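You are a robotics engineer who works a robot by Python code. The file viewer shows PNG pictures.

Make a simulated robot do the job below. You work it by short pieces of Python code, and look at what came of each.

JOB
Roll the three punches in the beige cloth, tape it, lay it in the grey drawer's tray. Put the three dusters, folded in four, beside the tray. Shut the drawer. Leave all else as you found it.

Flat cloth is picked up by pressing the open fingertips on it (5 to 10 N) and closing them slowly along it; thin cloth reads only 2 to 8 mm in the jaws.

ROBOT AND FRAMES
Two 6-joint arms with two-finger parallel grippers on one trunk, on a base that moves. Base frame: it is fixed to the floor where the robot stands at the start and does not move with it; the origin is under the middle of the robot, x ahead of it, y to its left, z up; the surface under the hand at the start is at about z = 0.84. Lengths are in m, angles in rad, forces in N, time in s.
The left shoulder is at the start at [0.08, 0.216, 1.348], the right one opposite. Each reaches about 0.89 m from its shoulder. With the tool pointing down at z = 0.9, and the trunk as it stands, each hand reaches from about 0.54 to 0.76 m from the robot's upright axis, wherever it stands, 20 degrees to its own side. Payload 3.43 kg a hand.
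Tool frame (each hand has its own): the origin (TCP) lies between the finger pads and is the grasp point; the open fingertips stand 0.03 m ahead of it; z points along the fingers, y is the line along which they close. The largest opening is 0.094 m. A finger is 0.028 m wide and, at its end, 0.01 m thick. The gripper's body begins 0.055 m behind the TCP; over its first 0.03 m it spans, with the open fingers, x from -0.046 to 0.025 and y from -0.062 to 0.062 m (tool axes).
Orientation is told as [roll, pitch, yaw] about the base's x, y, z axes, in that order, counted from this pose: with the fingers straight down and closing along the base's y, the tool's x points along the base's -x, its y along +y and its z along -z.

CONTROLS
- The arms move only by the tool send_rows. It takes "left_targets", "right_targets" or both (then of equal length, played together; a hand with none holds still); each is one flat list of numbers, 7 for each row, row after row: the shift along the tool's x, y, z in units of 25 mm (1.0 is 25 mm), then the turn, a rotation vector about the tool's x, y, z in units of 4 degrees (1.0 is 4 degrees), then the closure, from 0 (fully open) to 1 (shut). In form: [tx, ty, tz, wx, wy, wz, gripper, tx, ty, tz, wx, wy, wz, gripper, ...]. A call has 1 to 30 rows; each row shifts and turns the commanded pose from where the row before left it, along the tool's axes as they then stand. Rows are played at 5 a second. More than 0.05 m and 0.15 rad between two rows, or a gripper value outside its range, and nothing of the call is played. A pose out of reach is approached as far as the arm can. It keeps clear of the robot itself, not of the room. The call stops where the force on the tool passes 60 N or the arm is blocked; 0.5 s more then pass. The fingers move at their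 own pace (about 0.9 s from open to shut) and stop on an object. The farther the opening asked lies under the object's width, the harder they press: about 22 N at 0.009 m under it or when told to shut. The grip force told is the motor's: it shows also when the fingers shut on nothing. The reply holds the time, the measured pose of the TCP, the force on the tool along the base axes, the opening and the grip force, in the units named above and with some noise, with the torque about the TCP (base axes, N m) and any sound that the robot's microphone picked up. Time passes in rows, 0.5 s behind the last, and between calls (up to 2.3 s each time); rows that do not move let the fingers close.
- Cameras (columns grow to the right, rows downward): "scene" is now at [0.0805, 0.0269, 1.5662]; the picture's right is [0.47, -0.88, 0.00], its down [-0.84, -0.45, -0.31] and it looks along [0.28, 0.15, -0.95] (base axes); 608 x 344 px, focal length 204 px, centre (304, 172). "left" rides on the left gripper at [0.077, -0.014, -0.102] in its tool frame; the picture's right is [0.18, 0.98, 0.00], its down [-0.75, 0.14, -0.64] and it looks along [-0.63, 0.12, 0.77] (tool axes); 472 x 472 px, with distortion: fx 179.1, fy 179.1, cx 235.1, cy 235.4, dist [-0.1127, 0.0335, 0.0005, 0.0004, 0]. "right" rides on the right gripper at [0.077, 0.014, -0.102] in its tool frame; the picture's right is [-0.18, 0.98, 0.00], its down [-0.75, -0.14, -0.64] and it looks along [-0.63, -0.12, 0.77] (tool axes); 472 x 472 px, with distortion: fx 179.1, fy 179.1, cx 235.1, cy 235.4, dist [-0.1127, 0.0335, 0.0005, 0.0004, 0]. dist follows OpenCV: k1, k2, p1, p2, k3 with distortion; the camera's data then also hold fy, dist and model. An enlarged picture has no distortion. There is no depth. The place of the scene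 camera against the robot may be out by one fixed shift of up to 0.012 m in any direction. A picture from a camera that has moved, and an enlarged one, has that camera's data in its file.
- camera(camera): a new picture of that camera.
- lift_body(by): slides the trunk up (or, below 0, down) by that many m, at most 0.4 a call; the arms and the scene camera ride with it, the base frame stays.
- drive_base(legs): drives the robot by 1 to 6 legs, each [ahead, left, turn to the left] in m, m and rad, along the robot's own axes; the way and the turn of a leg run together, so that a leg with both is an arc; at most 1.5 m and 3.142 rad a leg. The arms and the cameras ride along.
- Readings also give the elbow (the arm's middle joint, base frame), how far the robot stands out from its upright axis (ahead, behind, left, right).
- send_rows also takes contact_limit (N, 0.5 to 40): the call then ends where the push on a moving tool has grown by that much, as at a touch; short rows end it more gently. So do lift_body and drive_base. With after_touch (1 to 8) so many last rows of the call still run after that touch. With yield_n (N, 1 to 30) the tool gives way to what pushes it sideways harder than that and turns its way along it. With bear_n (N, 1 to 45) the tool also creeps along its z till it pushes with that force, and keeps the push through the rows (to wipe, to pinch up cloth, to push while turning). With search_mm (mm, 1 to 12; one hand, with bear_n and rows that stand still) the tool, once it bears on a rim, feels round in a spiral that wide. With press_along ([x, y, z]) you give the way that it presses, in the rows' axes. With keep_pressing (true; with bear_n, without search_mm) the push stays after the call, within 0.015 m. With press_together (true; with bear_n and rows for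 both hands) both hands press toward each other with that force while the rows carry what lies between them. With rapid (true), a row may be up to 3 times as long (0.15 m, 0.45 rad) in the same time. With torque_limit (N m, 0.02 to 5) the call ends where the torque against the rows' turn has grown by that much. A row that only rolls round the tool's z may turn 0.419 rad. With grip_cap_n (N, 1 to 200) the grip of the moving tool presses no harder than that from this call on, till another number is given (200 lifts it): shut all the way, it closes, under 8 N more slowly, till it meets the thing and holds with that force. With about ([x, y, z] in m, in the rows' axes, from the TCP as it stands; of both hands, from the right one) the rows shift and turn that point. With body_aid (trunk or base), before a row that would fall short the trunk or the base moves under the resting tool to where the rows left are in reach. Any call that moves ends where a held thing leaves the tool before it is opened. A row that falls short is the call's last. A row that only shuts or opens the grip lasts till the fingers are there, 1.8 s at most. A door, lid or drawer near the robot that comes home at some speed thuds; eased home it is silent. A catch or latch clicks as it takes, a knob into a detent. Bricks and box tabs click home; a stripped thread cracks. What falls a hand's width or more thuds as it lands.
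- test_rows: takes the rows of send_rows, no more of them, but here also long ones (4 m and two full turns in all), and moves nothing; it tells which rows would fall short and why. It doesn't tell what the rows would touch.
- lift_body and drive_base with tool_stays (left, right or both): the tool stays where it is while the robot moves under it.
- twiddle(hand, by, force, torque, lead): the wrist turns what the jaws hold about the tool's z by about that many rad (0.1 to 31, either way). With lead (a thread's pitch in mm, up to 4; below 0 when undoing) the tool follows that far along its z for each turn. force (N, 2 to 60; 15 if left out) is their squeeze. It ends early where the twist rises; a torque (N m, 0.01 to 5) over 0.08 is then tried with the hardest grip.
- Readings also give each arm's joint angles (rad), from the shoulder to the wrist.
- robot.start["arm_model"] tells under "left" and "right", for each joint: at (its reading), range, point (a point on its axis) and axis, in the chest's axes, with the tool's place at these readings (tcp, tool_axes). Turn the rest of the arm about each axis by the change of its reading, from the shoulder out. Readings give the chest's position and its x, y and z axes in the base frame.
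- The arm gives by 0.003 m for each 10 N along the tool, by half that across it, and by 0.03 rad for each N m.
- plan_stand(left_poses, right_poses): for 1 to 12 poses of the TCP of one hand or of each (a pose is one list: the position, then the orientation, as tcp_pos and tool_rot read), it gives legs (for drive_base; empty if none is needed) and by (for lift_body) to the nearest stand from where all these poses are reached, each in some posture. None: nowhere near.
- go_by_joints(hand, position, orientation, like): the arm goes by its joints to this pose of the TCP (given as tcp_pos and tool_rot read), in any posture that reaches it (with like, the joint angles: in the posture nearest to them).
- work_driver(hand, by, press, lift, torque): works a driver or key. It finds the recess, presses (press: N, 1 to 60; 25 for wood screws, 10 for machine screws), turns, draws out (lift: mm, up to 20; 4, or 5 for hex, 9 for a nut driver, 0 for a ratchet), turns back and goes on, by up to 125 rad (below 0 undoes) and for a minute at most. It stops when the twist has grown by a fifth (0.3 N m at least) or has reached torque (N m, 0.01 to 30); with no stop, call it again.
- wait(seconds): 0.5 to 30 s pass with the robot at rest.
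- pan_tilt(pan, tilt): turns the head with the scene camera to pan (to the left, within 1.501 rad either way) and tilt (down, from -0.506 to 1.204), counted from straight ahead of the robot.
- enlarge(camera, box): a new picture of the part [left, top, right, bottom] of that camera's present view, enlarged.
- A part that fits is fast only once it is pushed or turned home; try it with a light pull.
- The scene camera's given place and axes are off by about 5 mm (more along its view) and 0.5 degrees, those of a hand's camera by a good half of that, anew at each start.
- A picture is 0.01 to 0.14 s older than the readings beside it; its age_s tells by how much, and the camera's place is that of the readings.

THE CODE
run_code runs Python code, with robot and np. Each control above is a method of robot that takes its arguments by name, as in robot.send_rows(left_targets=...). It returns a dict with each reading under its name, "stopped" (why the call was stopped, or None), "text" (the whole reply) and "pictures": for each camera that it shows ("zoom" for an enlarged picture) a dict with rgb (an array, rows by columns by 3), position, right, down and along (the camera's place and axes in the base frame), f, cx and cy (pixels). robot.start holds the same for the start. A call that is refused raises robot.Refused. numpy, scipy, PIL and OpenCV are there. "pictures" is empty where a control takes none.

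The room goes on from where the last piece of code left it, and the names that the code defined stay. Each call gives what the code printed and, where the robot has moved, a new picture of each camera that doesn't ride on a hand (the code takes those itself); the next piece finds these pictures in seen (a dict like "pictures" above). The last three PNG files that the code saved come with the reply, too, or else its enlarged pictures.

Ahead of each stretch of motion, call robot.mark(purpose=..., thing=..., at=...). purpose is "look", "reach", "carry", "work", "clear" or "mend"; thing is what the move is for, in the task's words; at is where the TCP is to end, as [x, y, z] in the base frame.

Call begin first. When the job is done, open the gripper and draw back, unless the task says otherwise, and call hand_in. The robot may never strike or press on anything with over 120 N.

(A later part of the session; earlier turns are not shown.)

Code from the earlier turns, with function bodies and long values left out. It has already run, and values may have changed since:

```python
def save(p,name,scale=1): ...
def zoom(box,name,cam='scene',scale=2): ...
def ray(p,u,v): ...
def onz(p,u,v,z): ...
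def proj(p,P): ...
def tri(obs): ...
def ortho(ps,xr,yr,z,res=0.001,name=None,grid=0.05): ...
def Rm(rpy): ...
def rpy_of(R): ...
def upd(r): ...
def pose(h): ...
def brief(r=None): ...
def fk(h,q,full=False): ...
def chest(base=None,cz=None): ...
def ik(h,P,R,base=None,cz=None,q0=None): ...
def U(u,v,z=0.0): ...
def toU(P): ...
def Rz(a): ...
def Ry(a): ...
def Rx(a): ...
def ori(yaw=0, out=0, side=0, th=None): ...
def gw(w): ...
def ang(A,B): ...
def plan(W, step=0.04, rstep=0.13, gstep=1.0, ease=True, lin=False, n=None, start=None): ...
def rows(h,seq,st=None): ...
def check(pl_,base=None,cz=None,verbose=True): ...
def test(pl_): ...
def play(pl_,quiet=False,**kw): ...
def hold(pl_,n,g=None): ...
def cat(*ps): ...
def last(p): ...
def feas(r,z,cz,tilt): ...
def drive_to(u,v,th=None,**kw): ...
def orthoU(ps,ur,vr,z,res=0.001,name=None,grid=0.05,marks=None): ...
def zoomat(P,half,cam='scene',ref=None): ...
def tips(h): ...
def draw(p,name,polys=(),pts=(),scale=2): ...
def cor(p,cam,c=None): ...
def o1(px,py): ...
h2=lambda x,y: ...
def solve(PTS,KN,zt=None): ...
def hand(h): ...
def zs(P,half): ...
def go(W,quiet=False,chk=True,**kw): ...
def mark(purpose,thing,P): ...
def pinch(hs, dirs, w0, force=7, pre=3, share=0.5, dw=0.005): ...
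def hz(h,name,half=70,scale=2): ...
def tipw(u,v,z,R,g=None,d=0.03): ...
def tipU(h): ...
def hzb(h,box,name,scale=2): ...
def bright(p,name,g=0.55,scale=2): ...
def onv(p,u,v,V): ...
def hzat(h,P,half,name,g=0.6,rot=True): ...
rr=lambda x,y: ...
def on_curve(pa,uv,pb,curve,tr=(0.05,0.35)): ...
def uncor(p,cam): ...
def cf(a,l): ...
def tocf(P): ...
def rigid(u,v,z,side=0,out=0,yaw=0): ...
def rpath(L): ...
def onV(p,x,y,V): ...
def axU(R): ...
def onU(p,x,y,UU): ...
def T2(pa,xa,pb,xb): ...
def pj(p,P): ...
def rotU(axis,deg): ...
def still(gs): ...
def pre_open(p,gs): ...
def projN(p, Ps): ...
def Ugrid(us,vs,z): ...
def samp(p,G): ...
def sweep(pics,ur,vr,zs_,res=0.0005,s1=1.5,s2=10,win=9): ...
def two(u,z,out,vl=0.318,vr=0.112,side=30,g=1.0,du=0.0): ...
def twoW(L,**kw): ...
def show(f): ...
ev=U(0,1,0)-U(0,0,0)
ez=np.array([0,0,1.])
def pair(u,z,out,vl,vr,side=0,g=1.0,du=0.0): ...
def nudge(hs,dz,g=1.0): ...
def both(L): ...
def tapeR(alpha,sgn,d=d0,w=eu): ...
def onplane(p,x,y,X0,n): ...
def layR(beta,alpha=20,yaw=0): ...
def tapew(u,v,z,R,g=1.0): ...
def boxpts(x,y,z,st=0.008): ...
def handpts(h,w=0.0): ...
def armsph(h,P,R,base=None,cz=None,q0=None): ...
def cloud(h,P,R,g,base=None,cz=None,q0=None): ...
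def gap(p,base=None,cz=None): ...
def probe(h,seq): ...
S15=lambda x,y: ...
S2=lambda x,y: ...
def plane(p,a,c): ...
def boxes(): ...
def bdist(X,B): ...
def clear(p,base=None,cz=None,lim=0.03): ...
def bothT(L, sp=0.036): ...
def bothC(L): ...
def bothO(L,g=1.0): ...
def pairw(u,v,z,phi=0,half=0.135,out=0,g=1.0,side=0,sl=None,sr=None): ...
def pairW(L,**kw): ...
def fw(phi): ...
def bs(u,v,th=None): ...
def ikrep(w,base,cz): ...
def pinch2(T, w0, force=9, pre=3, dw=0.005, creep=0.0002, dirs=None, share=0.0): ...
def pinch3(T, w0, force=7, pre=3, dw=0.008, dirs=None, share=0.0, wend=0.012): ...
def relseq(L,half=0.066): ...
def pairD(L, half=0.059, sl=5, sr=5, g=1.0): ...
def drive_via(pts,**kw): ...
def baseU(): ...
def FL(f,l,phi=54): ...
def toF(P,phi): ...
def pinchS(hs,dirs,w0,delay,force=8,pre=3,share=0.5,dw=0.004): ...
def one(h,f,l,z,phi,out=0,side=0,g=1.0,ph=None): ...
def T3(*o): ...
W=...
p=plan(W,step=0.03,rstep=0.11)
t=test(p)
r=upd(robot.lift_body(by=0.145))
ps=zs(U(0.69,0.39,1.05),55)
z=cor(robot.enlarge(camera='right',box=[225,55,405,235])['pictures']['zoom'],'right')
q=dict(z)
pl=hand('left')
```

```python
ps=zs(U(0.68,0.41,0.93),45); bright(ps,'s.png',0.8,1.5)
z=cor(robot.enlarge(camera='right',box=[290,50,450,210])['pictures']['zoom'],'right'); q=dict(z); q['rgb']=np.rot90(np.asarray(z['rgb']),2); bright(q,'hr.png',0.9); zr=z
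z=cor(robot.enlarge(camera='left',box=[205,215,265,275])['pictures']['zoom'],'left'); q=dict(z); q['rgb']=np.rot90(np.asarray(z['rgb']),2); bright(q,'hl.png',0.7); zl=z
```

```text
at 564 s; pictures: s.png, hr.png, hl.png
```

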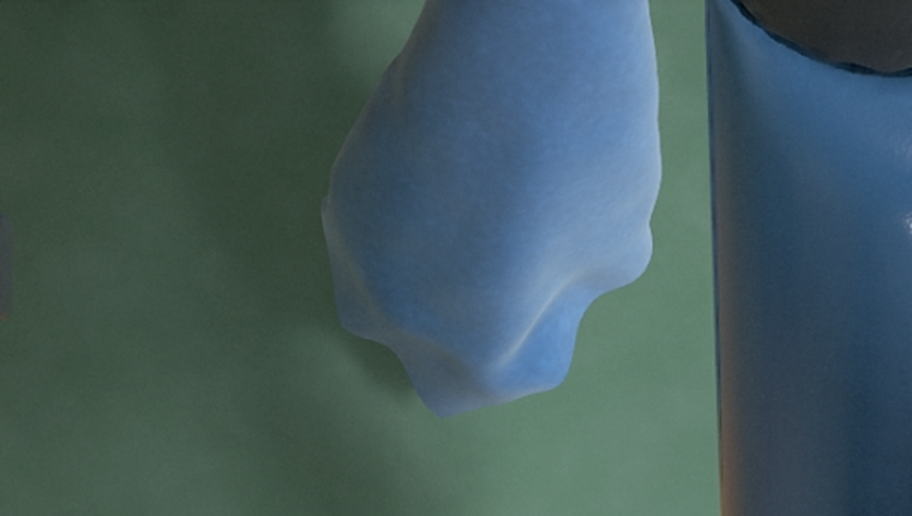

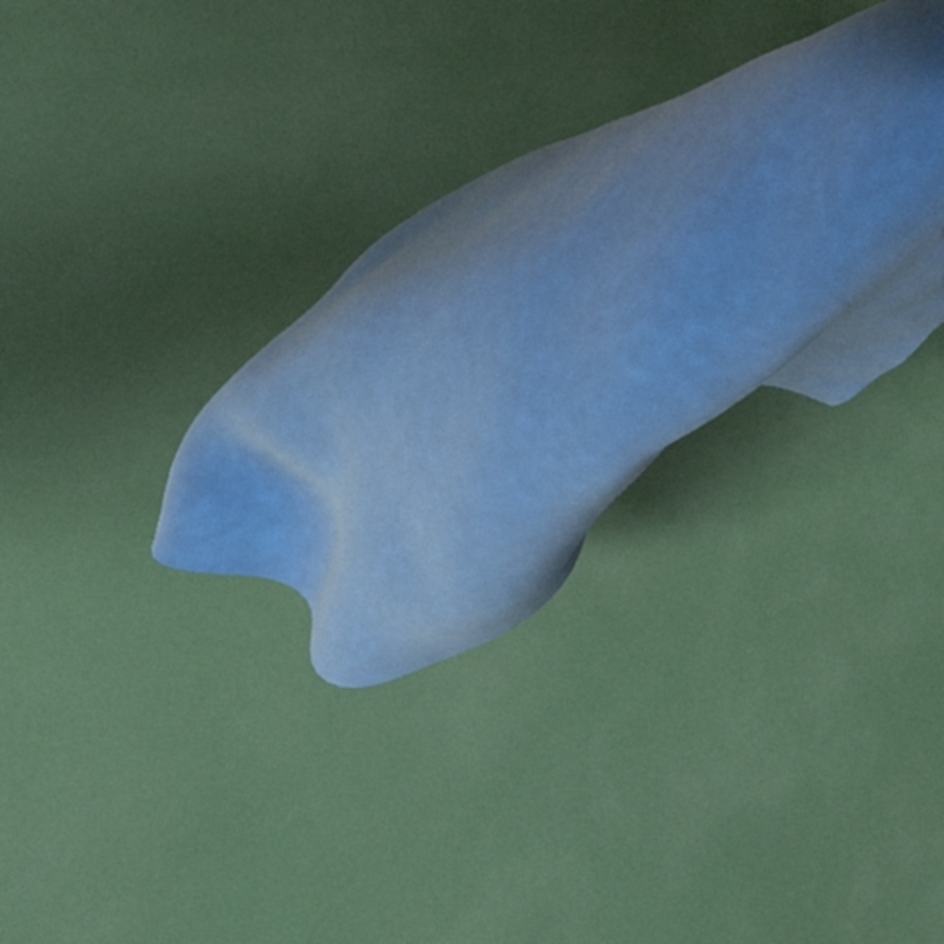

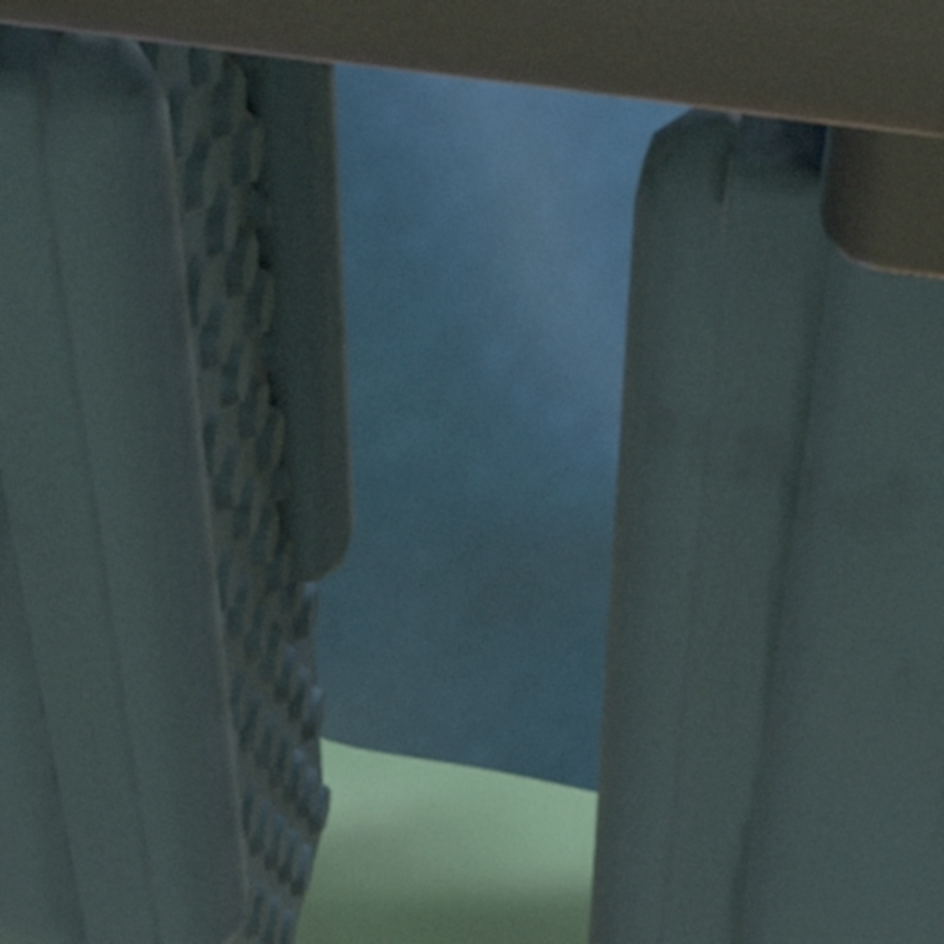

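```python
print(T3((ps,*S15(562,382)),(zr,*rr(153,552))),T3((ps,*S15(648,268)),(zr,*rr(325,680))),T3((ps,*S15(490,372)),(zr,*rr(218,415))))
print('left cam bottom edge',onU(zl,*rr(450,765),0.68),onV(zl,*rr(450,765),0.43))
ps=zs(U(0.69,0.39,1.0),70); bright(ps,'s.png',0.8,1.5)
pr=hand('right'); bright(pr,'hr.png',0.7)
```

```text
(array([0.624, 0.363, 0.94 ]), array([0.001, 0.001])) (array([0.662, 0.329, 0.971]), array([0.001, 0.001])) (array([0.624, 0.394, 0.948]), array([0., 0.]))
left cam bottom edge [0.68  0.466 0.953] [0.705 0.43  0.914]
at 564 s; pictures: s.png, hr.png
```

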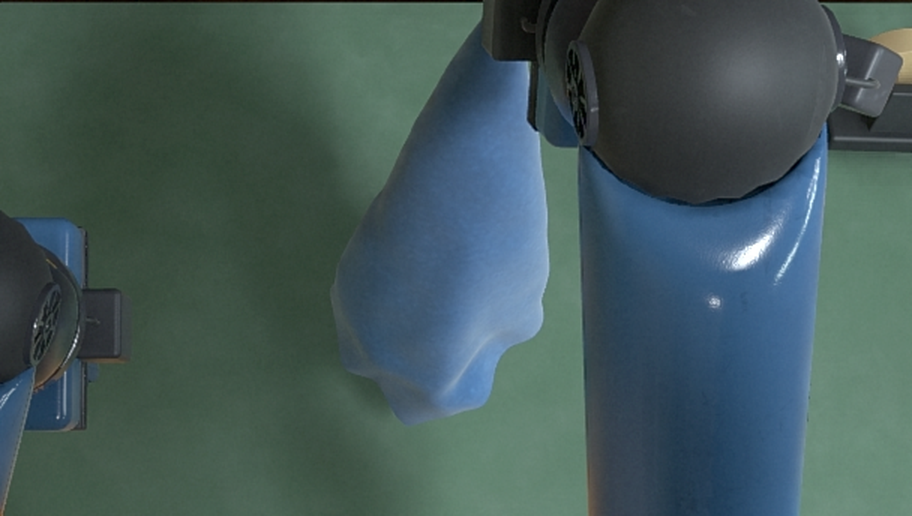

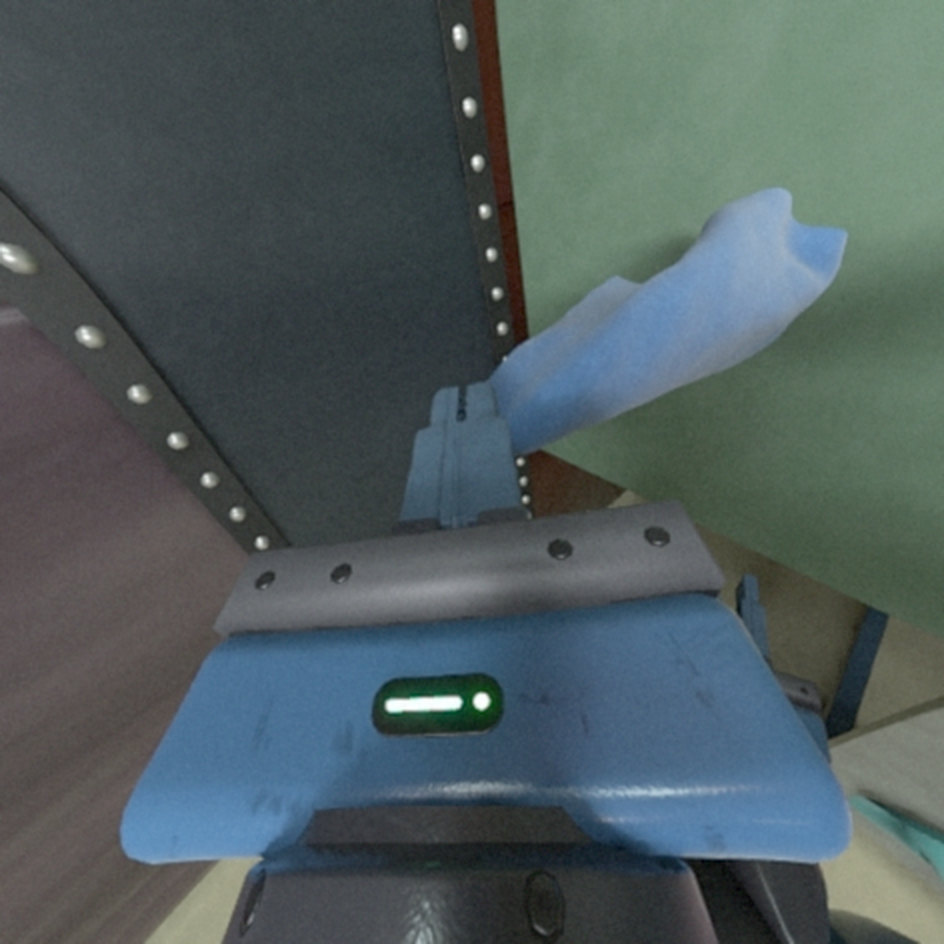

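```python
Rr=rotU('z',25)@ori(160,50,0); Rl=rotU('z',-55)@ori(0,60,0)
W={'right':[tipw(0.68,0.36,1.27,Rr,1.0)],'left':[tipw(0.575,0.565,1.04,Rl,gw(0.05))]}
p=plan(W,rstep=0.145); check(p); gap(p); t=test(p)
```

```text
right 12 rows; worst 0.0 qmin [-0.29  0.18  0.    2.42 -0.22 -1.81 -2.99] qmax [-0.01  0.23  0.    2.45  0.33 -1.7  -1.49] elbow zmin 1.151
left 12 rows; worst 0.0 qmin [-0.3  -0.3   0.    2.03 -0.05 -1.79 -1.26] qmax [ 0.09 -0.06  0.    2.27  0.93 -1.22 -1.1 ] elbow zmin 1.137
gap hand-hand 0.185 hand-arm 0.176 arm-arm 0.183 | lowest L 1.013 R 1.256 rows [ 0  0  0 11  5]
every row is in reach
at 564 s; pictures: scene
```

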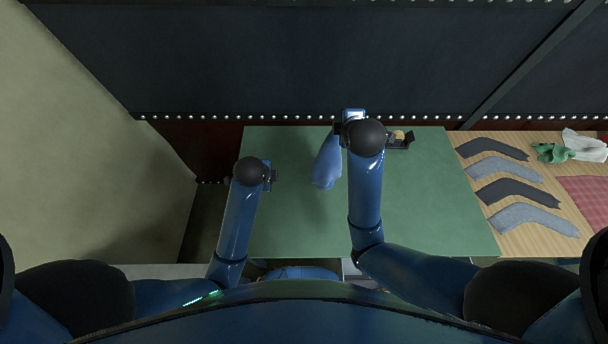

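```python
Rr=rotU('z',25)@ori(157,50,0)
W['right']=[tipw(0.68,0.36,1.27,Rr,1.0)]
p=plan(W,rstep=0.145)
mark('reach','blue duster',p['left'][-1][0]); r=play(p)
ps=zs(U(0.68,0.38,1.05),70); bright(ps,'s.png',0.8,1.5)
pr=hand('right'); bright(pr,'hr.png',0.7); pl=hand('left'); q=dict(pl); q['rgb']=np.rot90(np.asarray(pl['rgb']),2); bright(q,'hl.png',0.7)
```

```text
t=566.5 stop=None base=[0.067, 0.5071, 0.14] chestz=1.5014
 left: p=[0.4757, 0.6563, 1.0558] rot=[0.003, -1.047, -0.82] F=[2.3, 4.8, -1.9] w=0.0504 g=0.1 q=[0.091, -0.323, 0.0, 2.047, 0.929, -1.21, -1.154]
 right: p=[0.6068, 0.4364, 1.2893] rot=[-0.436, 0.78, 3.128] F=[-3.3, 3.2, -2.3] w=0.0024 g=22.6 q=[-0.021, 0.232, 0.0, 2.426, 0.323, -1.819, -2.932]
  | left joints allow a turn about the tool's z of: [1.745, -4.014]
  | right joints allow a turn about the tool's z of: [5.934, 0.0]
at 568 s; pictures: scene, s.png, hr.png, hl.png
```

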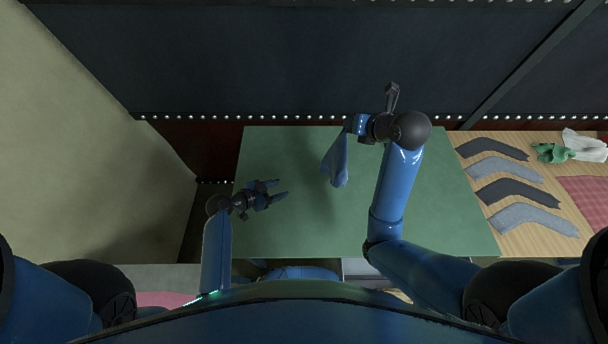

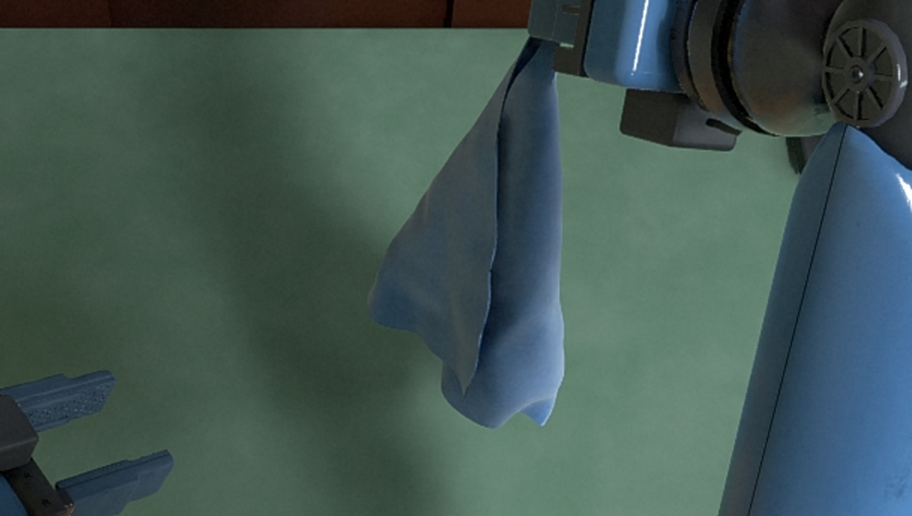

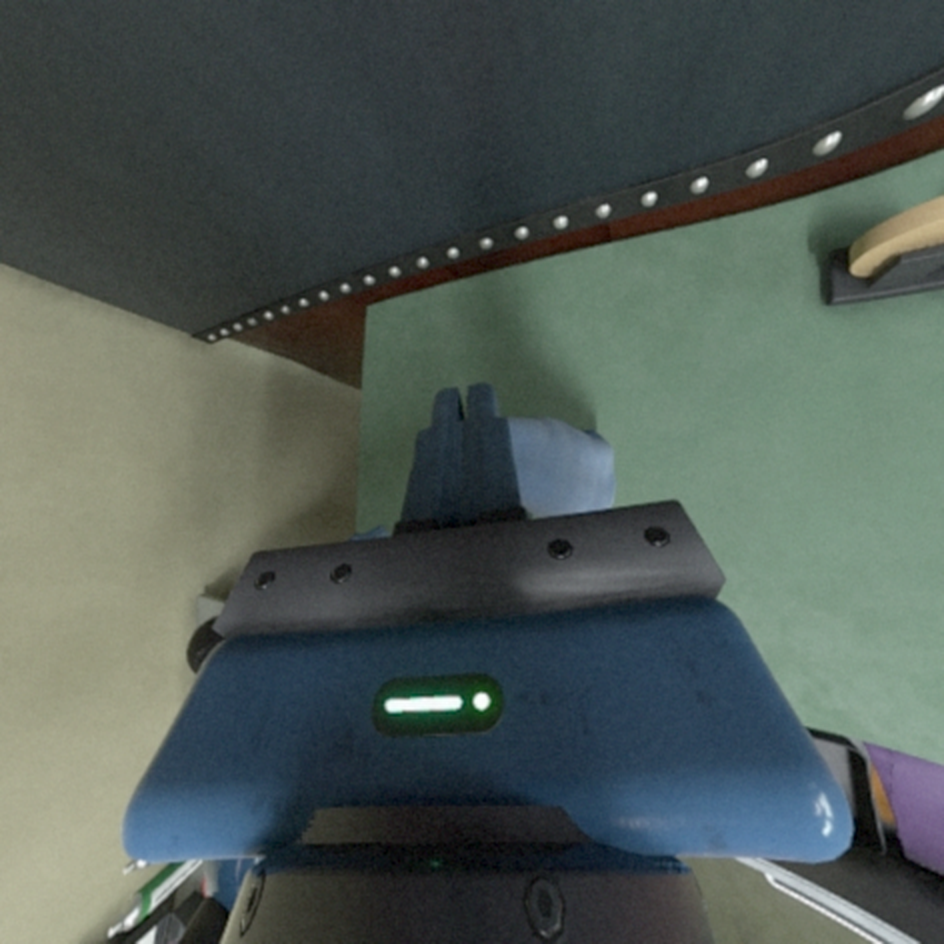

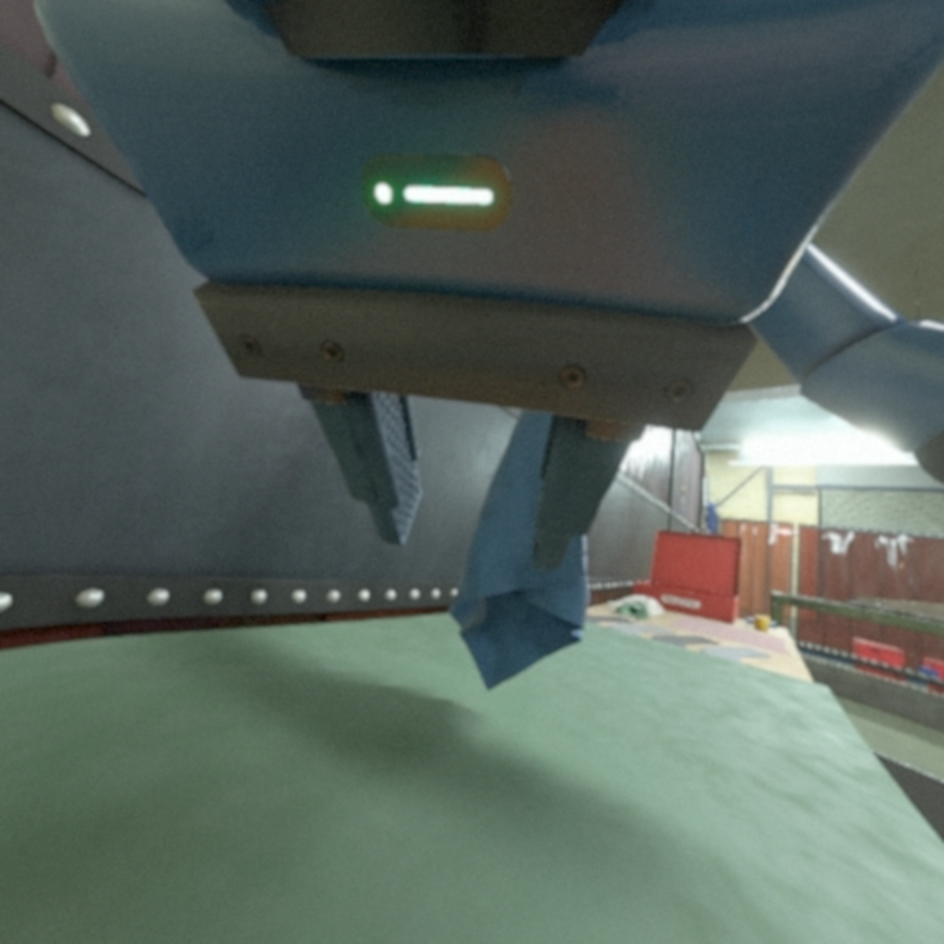

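```python
z=cor(robot.enlarge(camera='left',box=[130,110,290,270])['pictures']['zoom'],'left'); q=dict(z); q['rgb']=np.rot90(np.asarray(z['rgb']),2); bright(q,'hl.png',0.6); zl=z
z=cor(robot.enlarge(camera='left',box=[170,118,255,203])['pictures']['zoom'],'left'); q=dict(z); q['rgb']=np.rot90(np.asarray(z['rgb']),2); bright(q,'hl2.png',0.5); zl2=z
ps=zs(U(0.67,0.39,1.0),38); bright(ps,'s.png',0.7,1.5)
```

```text
at 569 s; pictures: hl.png, hl2.png, s.png
```

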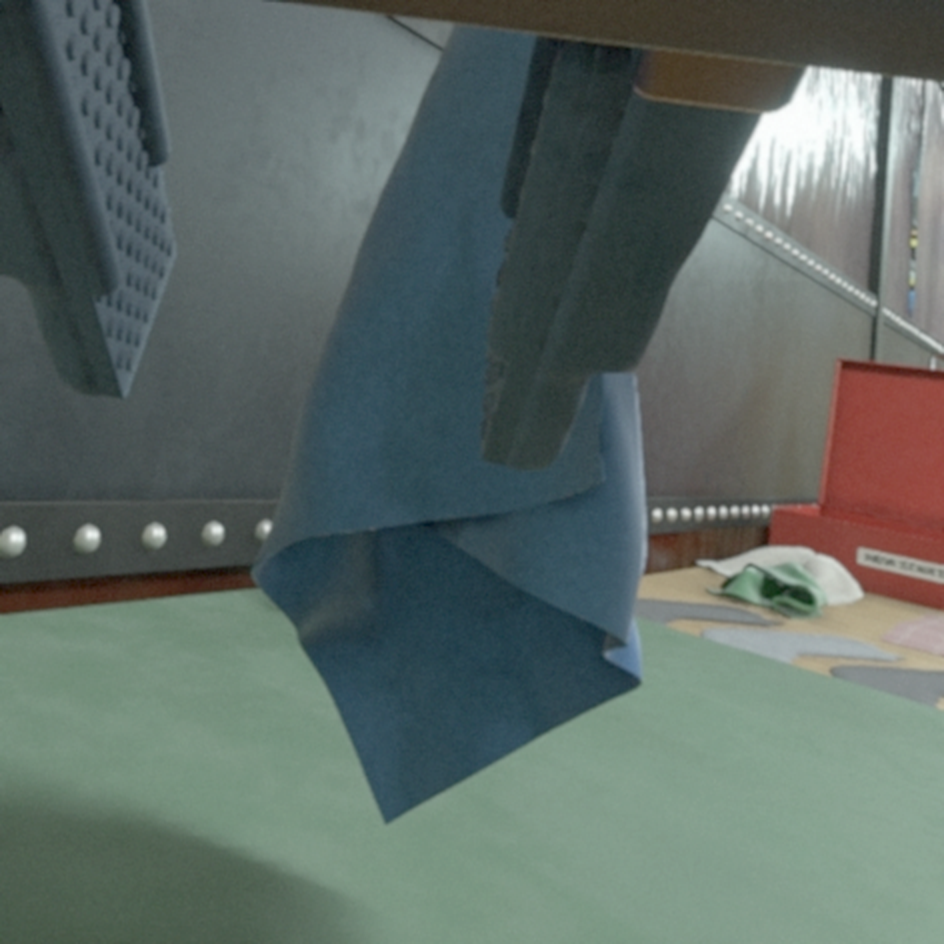

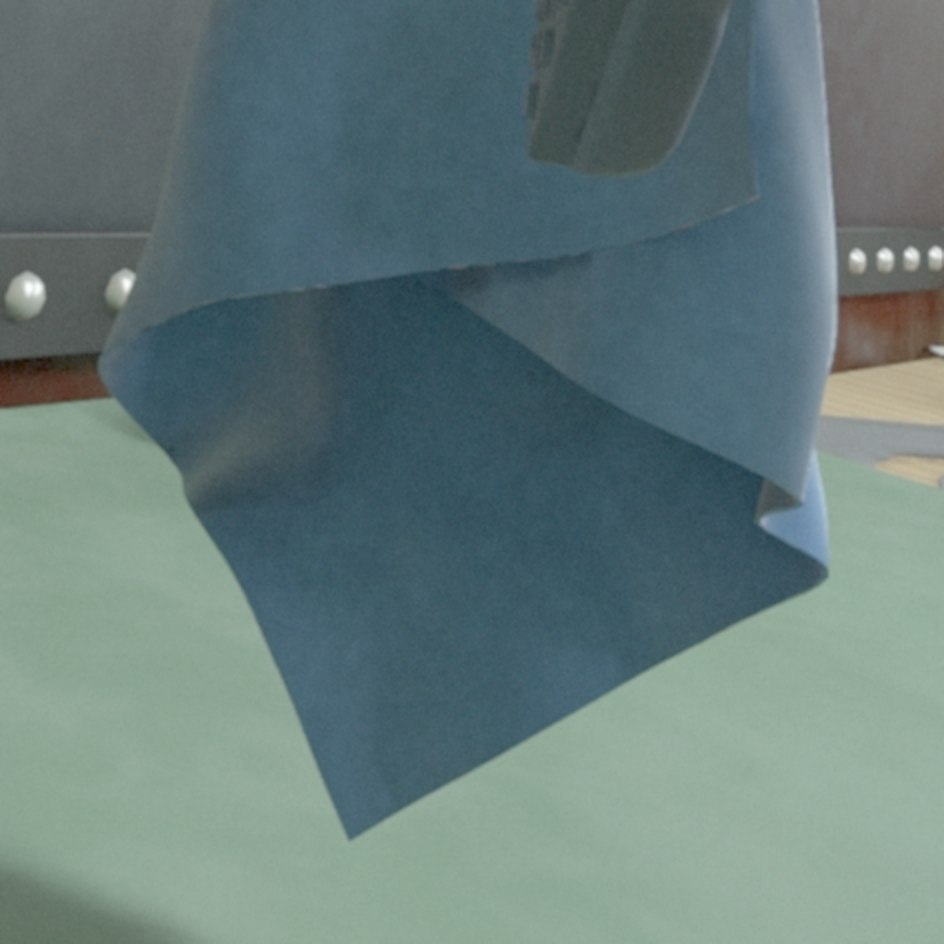

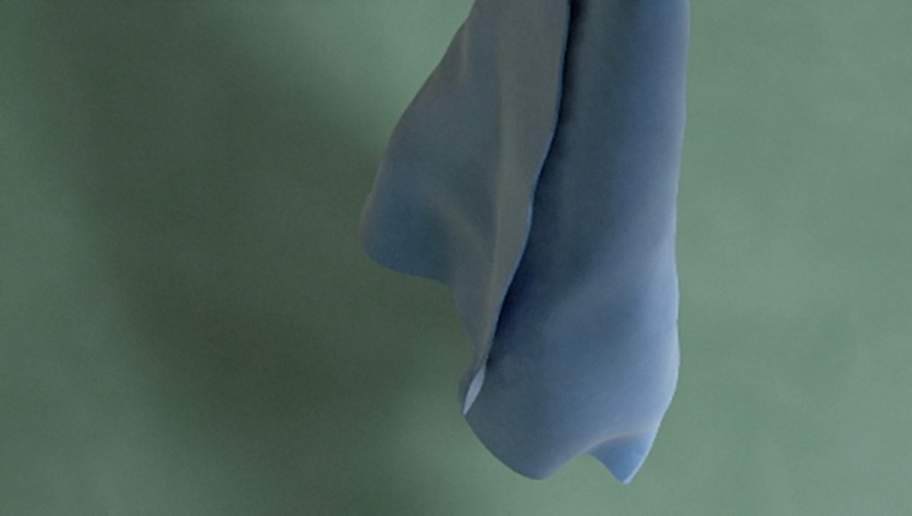

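```python
def epi(pa,xa,ya,pb,poly):
    # point of picture a against a polyline of picture b (raw px): best 3-D match
    best=None
    poly=np.array(poly,float)
    for i in range(len(poly)-1):
        for t in np.linspace(0,1,21):
            q=poly[i]*(1-t)+poly[i+1]*t; X,e=tri([(pa,xa,ya),(pb,*q)])
            if best is None or e[0]<best[1]: best=(toU(X).round(3),round(e[0],4),np.round(q*1.5))
    return best
print('corner',T3((ps,*S15(465,414)),(zl2,*rr(760,195))))
low=[S15(*a) for a in[(465,414),(460,395),(468,350),(455,300),(445,282),(410,274),(375,262),(361,235)]]
for x,y in[(700,219),(620,247),(540,261),(440,269),(330,286),(220,300),(130,335),(100,370)]: print('lower edge',(x,y),epi(zl2,*rr(x,y),ps,low))
up=[S15(*a) for a in[(465,414),(480,385),(487,360),(500,310),(525,250),(535,190),(557,130),(570,10)]]
for x,y in[(755,150),(752,80),(752,10)]: print('upper edge',(x,y),epi(zl2,*rr(x,y),ps,up))
inner=[S15(*a) for a in[(465,414),(490,450),(520,475),(542,479),(575,458),(590,454)]]
for x,y in[(600,398),(680,440),(750,472),(803,500)]: print('inner edge',(x,y),epi(zl2,*rr(x,y),ps,inner))
print('tip',T3((ps,*S15(627,484)),(zl2,*rr(828,574))))
print(tipU('right'),tipU('left'))
```

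```text
corner (array([0.606, 0.389, 1.016]), array([0.001, 0.001]))
lower edge (700, 219) (array([0.617, 0.388, 1.011]), 0.0002, array([461., 388.]))
lower edge (620, 247) (array([0.632, 0.385, 1.003]), 0.0001, array([466., 359.]))
lower edge (540, 261) (array([0.647, 0.385, 0.997]), 0.0001, array([462., 328.]))
lower edge (440, 269) (array([0.666, 0.388, 0.992]), 0.0001, array([448., 287.]))
lower edge (330, 286) (array([0.676, 0.406, 0.987]), 0.0001, array([394., 269.]))
lower edge (220, 300) (array([0.692, 0.416, 0.981]), 0.0001, array([362., 238.]))
lower edge (130, 335) (array([0.705, 0.417, 0.97 ]), 0.0049, array([361., 235.]))
lower edge (100, 370) (array([0.71 , 0.417, 0.962]), 0.0056, array([361., 235.]))
upper edge (755, 150) (array([0.611, 0.385, 1.023]), 0.0001, array([478., 389.]))
upper edge (752, 80) (array([0.613, 0.384, 1.034]), 0.0, array([485., 368.]))
upper edge (752, 10) (array([0.614, 0.384, 1.045]), 0.0001, array([490., 348.]))
inner edge (600, 398) (array([0.629, 0.384, 0.977]), 0.0041, array([465., 414.]))
inner edge (680, 440) (array([0.621, 0.379, 0.974]), 0.0, array([475., 428.]))
inner edge (750, 472) (array([0.612, 0.372, 0.971]), 0.0001, array([498., 456.]))
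inner edge (803, 500) (array([0.606, 0.363, 0.967]), 0.0, array([524., 476.]))
tip (array([0.615, 0.324, 0.947]), array([0.002, 0.002]))
[0.681 0.36  1.27 ] [0.575 0.565 1.041]
at 569 s; pictures: none, as the robot has not moved
```

```python
Rr=rotU('z',5)@ori(157,50,0); Rl=rotU('z',-23)@ori(0,68,0)
W={'right':[tipw(0.715,0.49,1.27,Rr,1.0)],'left':[tipw(0.585,0.578,1.052,Rl,gw(0.026))]}
p=plan(W,step=0.018,rstep=0.1); check(p); gap(p); t=test(p)
p2=plan({'left':[tipw(0.68,0.54,1.018,Rl,gw(0.026))],'right':[last(p)['right']]},start=last(p)); check(p2); gap(p2); t=test(cat(p,p2))
if 'every row' in t['text']:
    mark('reach','blue duster',p['left'][-1][0]); r=play(p)
    ps=zs(U(0.67,0.53,1.03),40); bright(ps,'s.png',0.7,1.5)
    zl=hzat('left',U(0.66,0.54,1.01),80,'hl.png',0.6)
```

```text
right 9 rows; worst 0.0 qmin [-0.54  0.24  0.    2.17 -0.35 -1.8  -2.9 ] qmax [-0.06  0.38  0.    2.41  0.27 -1.72 -2.49] elbow zmin 1.158
left 9 rows; worst 0.0 qmin [-0.27 -0.5   0.    2.05  0.3  -1.16 -1.13] qmax [ 0.07 -0.33  0.    2.11  0.92 -0.44 -0.33] elbow zmin 1.147
gap hand-hand 0.219 hand-arm 0.167 arm-arm 0.191 | lowest L 1.004 R 1.257 rows [8 8 8 8 0]
every row is in reach
left 4 rows; worst 0.0 qmin [-0.31 -0.45  0.    1.79  0.22 -0.44 -0.3 ] qmax [-0.28 -0.21  0.    2.05  0.28 -0.41 -0.24] elbow zmin 1.139
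right 4 rows; worst 0.0 qmin [-0.54  0.38  0.    2.17 -0.35 -1.72 -2.49] qmax [-0.54  0.38  0.    2.17 -0.35 -1.72 -2.49] elbow zmin 1.178
gap hand-hand 0.201 hand-arm 0.168 arm-arm 0.182 | lowest L 0.970 R 1.257 rows [3 0 2 3 0]
every row is in reach
t=571.4 stop=None base=[0.067, 0.5071, 0.14] chestz=1.5014
 left: p=[0.4755, 0.6583, 1.0632] rot=[-0.002, -1.187, -0.269] F=[2.8, 5.2, -1.1] w=0.0272 g=0.1 q=[-0.265, -0.513, 0.0, 2.114, 0.312, -0.438, -0.337]
 right: p=[0.62, 0.5757, 1.2899] rot=[-0.433, 0.782, 2.78] F=[-4.5, 1.3, -2.0] w=0.0024 g=22.4 q=[-0.555, 0.375, 0.0, 2.182, -0.36, -1.733, -2.485]
  | left joints allow a turn about the tool's z of: [2.618, -3.316]
  | right joints allow a turn about the tool's z of: [5.411, -0.524]
at 572 s; pictures: scene, s.png, hl.png
```

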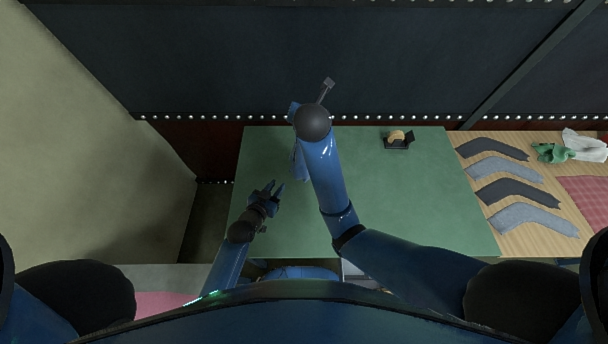

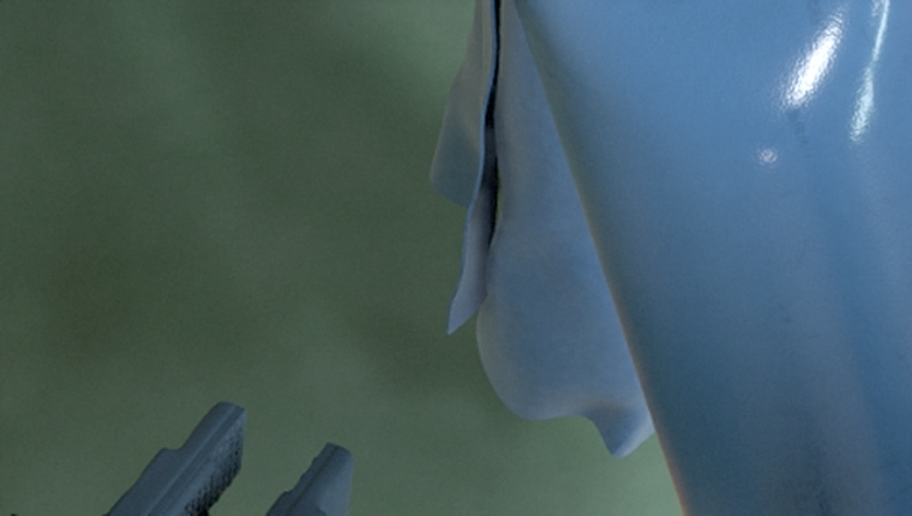

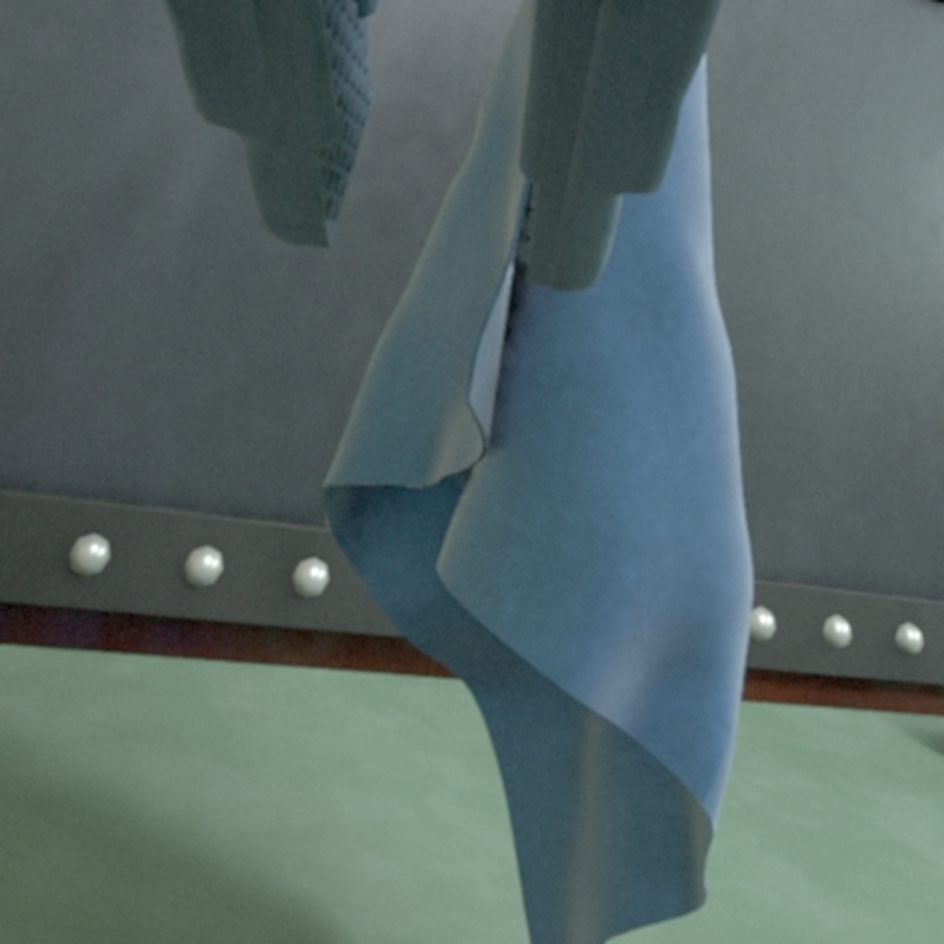

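```python
ps=zs(U(0.665,0.54,1.02),20); bright(ps,'s.png',0.6,1.5)
zl=hzat('left',U(0.66,0.54,1.015),40,'hl.png',0.6)
```

```text
at 575 s; pictures: s.png, hl.png
```

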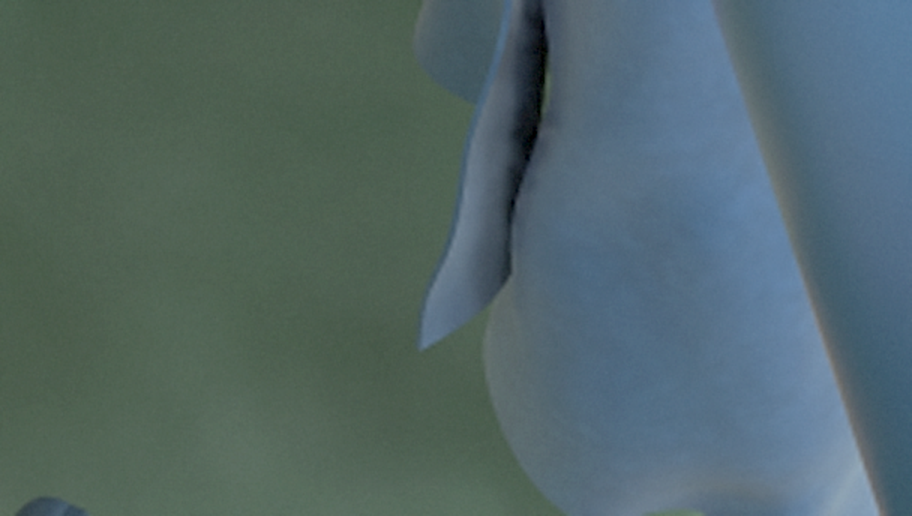

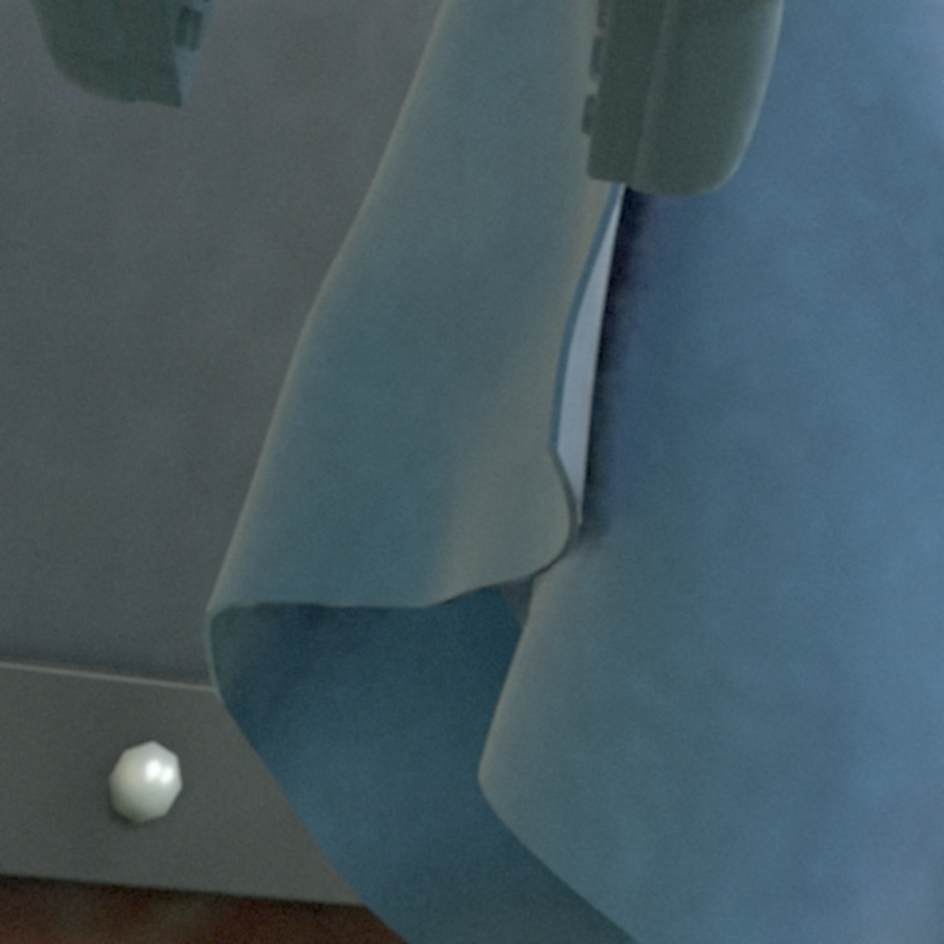

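```python
X,e=tri([(ps,*S15(421,350)),(zl,*rr(552,450))]); print('corner',toU(X).round(4),e)
PL,RLc=pose('left')
tf=lambda Q:(RLc.T@(U(*Q)-PL)-np.array([0,0,0.03])).round(4)
CB=toU(X); print('in tool frame from tips',tf(CB))
low=[S15(*a) for a in[(421,350),(450,333),(487,307),(510,275),(512,220),(520,180)]]
for x,y in[(562,475),(572,505),(573,530),(558,560),(535,574)]:
    b=epi(zl,*rr(x,y),ps,low); print('lower',b,tf(b[0]))
up=[S15(*a) for a in[(421,350),(425,300),(445,255),(458,210),(468,140),(490,75),(508,0)]]
for x,y in[(555,400),(565,340),(585,275),(610,205)]:
    b=epi(zl,*rr(x,y),ps,up); print('upper',b,tf(b[0]))
inner=[S15(*a) for a in[(484,350),(490,400),(510,450),(535,490),(565,515)]]
for x,y in[(481,775),(520,838),(580,892),(635,940)]:
    b=epi(zl,*rr(x,y),ps,inner); print('inner',b,tf(b[0]))
print(RLc.T@ev, RLc.T@ez)
```

```text
corner [0.651 0.536 1.017] [0.003128498614995202, 0.0031284986149953072]
in tool frame from tips [ 0.004 -0.012  0.084]
lower (array([0.67 , 0.523, 1.012]), 0.0005, array([510., 275.])) [-0.    -0.017  0.107]
lower (array([0.671, 0.522, 1.01 ]), 0.0016, array([509., 277.])) [ 0.001 -0.017  0.109]
lower (array([0.672, 0.522, 1.007]), 0.0022, array([510., 275.])) [ 0.004 -0.017  0.111]
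lower (array([0.674, 0.522, 1.003]), 0.0021, array([509., 277.])) [ 0.007 -0.016  0.114]
lower (array([0.677, 0.523, 1.001]), 0.0012, array([510., 275.])) [ 0.008 -0.014  0.117]
upper (array([0.649, 0.536, 1.022]), 0.0023, array([421., 350.])) [-0.    -0.013  0.081]
upper (array([0.646, 0.537, 1.027]), 0.0015, array([421., 350.])) [-0.004 -0.013  0.076]
upper (array([0.642, 0.537, 1.034]), 0.0011, array([421., 350.])) [-0.009 -0.015  0.07 ]
upper (array([0.638, 0.536, 1.041]), 0.0009, array([421., 350.])) [-0.014 -0.017  0.064]
inner (array([0.667, 0.529, 0.981]), 0.0001, array([487., 378.])) [ 0.031 -0.012  0.114]
inner (array([0.66 , 0.526, 0.977]), 0.0001, array([499., 422.])) [ 0.036 -0.018  0.111]
inner (array([0.652, 0.522, 0.975]), 0.0001, array([519., 464.])) [ 0.04  -0.024  0.106]
inner (array([0.647, 0.518, 0.973]), 0.0, array([541., 495.])) [ 0.043 -0.03   0.104]
[ 0.147  0.919 -0.366] [-0.927 -0.001 -0.374]
at 575 s; pictures: none, as the robot has not moved
```

```python
ims=[]
for i in range(4):
    r=robot.enlarge(camera='left',box=[190,135,270,215]); z=cor(r['pictures']['zoom'],'left'); ims.append(np.rot90(np.asarray(z['rgb']),2)); print(r.get('t'))
zl=z
im=np.vstack([np.hstack(ims[:2]),np.hstack(ims[2:])]); bright({'rgb':im},'hl4.png',0.6,1)
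q=dict(z); q['rgb']=ims[-1]; bright(q,'hl.png',0.6)
ps=zs(U(0.665,0.54,1.02),20); bright(ps,'s.png',0.6,1.5)
```

```text
None
None
None
None
at 575 s; pictures: hl4.png, hl.png, s.png
```

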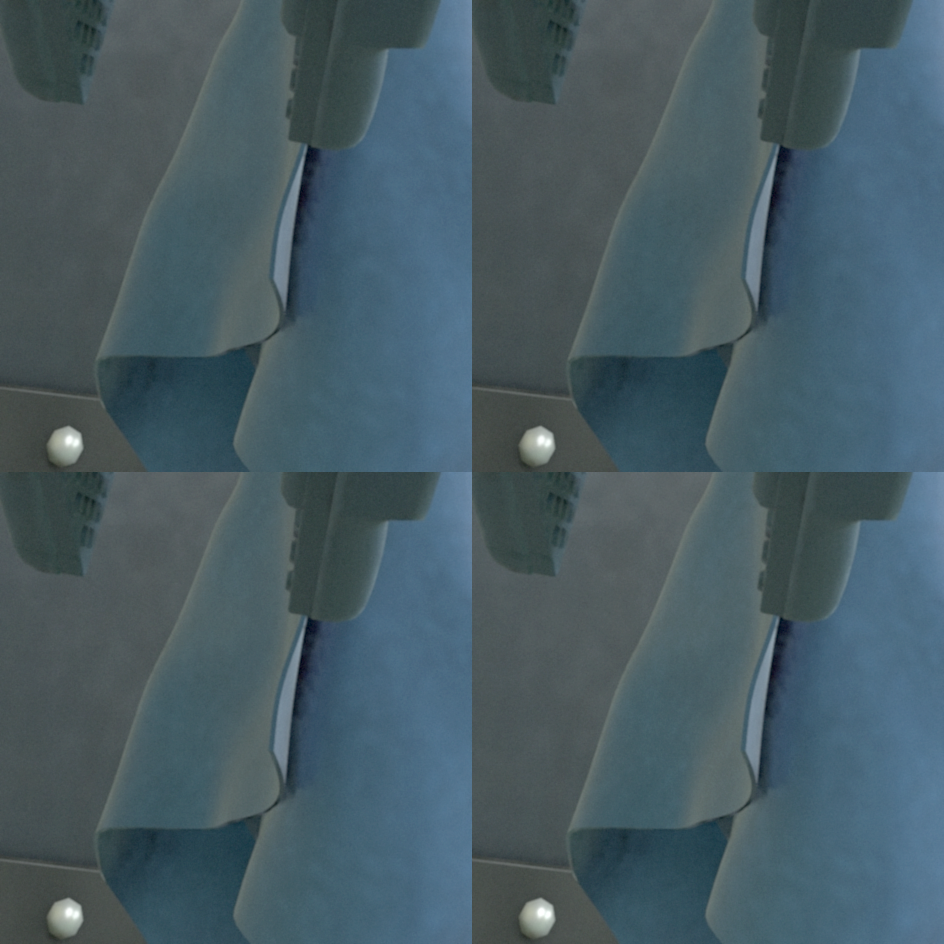

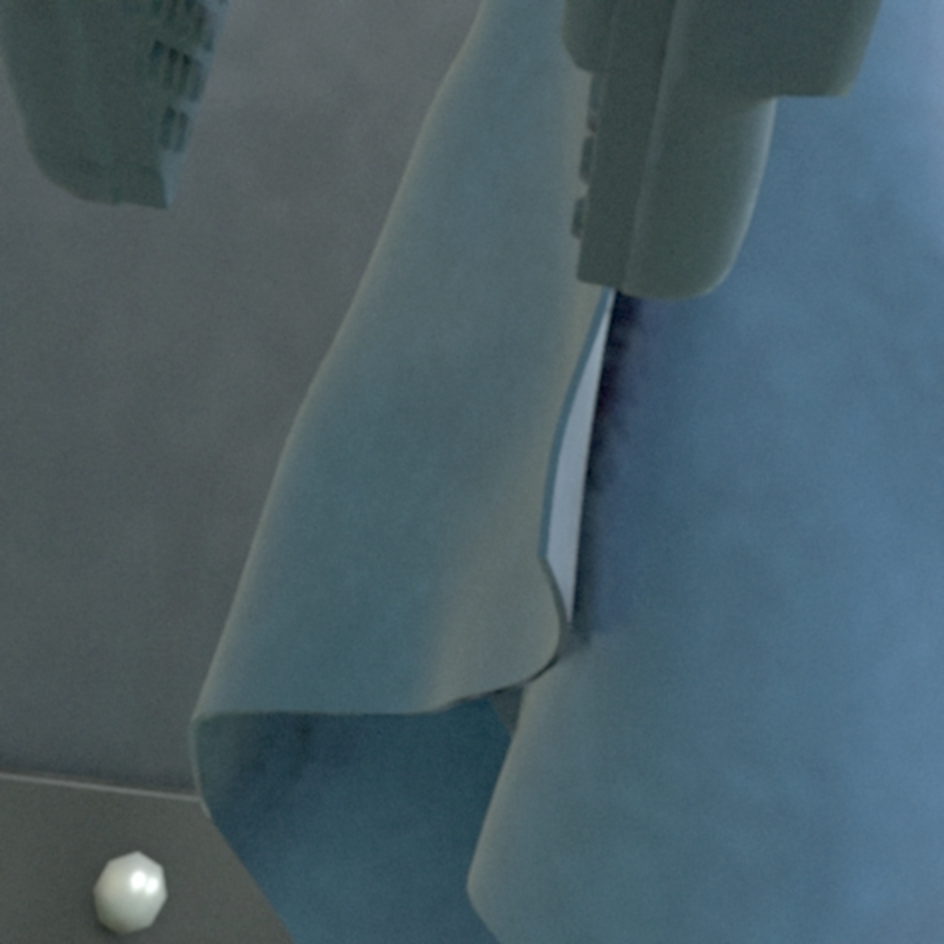

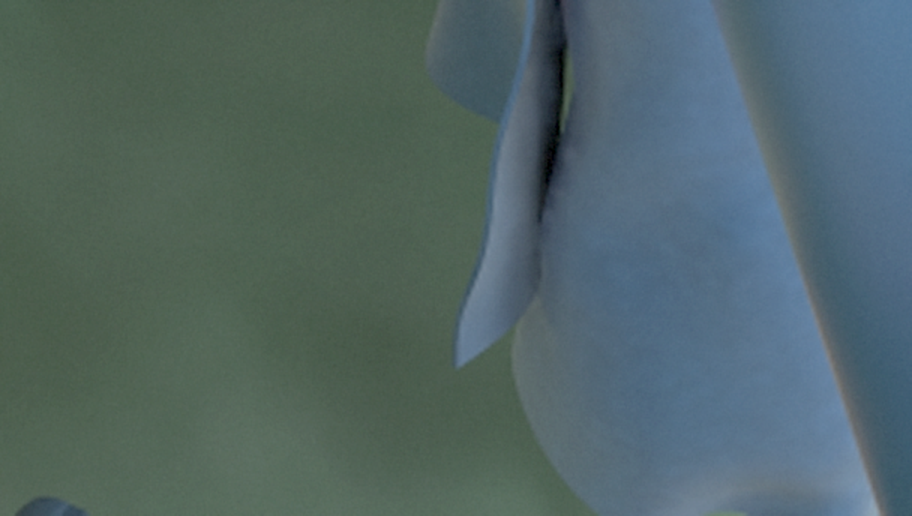

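```python
X,e=tri([(ps,*S15(457,368)),(zl,*rr(543,558))]); CB=toU(X); print('corner',CB.round(4),e,tf(CB))
print('contact with inner layer',T3((ps,*S15(540,285)),(zl,*rr(560,650))))
b=T3((ps,*S15(540,285)),(zl,*rr(560,650)))[0]; print(tf(b))
# upper edge, assuming it runs straight toward the held corner in u-z
for x,y in[(546,500),(556,440),(578,370),(603,295)]:
    o,dv=ray(zl,*rr(x,y)); best=min(((np.hypot(*(np.cross((toU(o+dv*s)-CB)[[0,2]],np.array([0.05,0.25]))/0.255,0)),s) for s in np.arange(0.15,0.3,0.0005)))
    Q=toU(o+dv*best[1]); print(Q.round(3),tf(Q))
```

```text
corner [0.65  0.533 1.016] [0.00036773286593404377, 0.00036773286593399737] [ 0.005 -0.016  0.085]
contact with inner layer (array([0.673, 0.519, 1.005]), array([0.001, 0.001]))
[ 0.005 -0.019  0.114]
[0.651 0.533 1.022] [-0.001 -0.015  0.083]
[0.652 0.532 1.028] [-0.007 -0.015  0.082]
[0.654 0.53  1.035] [-0.015 -0.016  0.082]
[0.655 0.528 1.043] [-0.023 -0.018  0.081]
at 575 s; pictures: none, as the robot has not moved
```

```python
PL,RLc=pose('left'); g26=gw(0.026)
W={'left':[(PL+RLc@np.array([-0.006,-0.009,0.055]),RLc,g26),(PL+RLc@np.array([-0.007,-0.0095,0.107]),RLc,g26)]}
p=plan(W,step=0.016); t=test(p)
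if 'every row' in t['text']:
    mark('reach','blue duster',p['left'][-1][0]); r=play(p,quiet=True)
    zl=hzat('left',U(*tipU('left')),50,'hl0.png',0.6)
    ps=zs(U(0.665,0.54,1.02),25); bright(ps,'s.png',0.6,1.5)
```

```text
every row is in reach
at 578 s; pictures: scene, hl0.png, s.png
```

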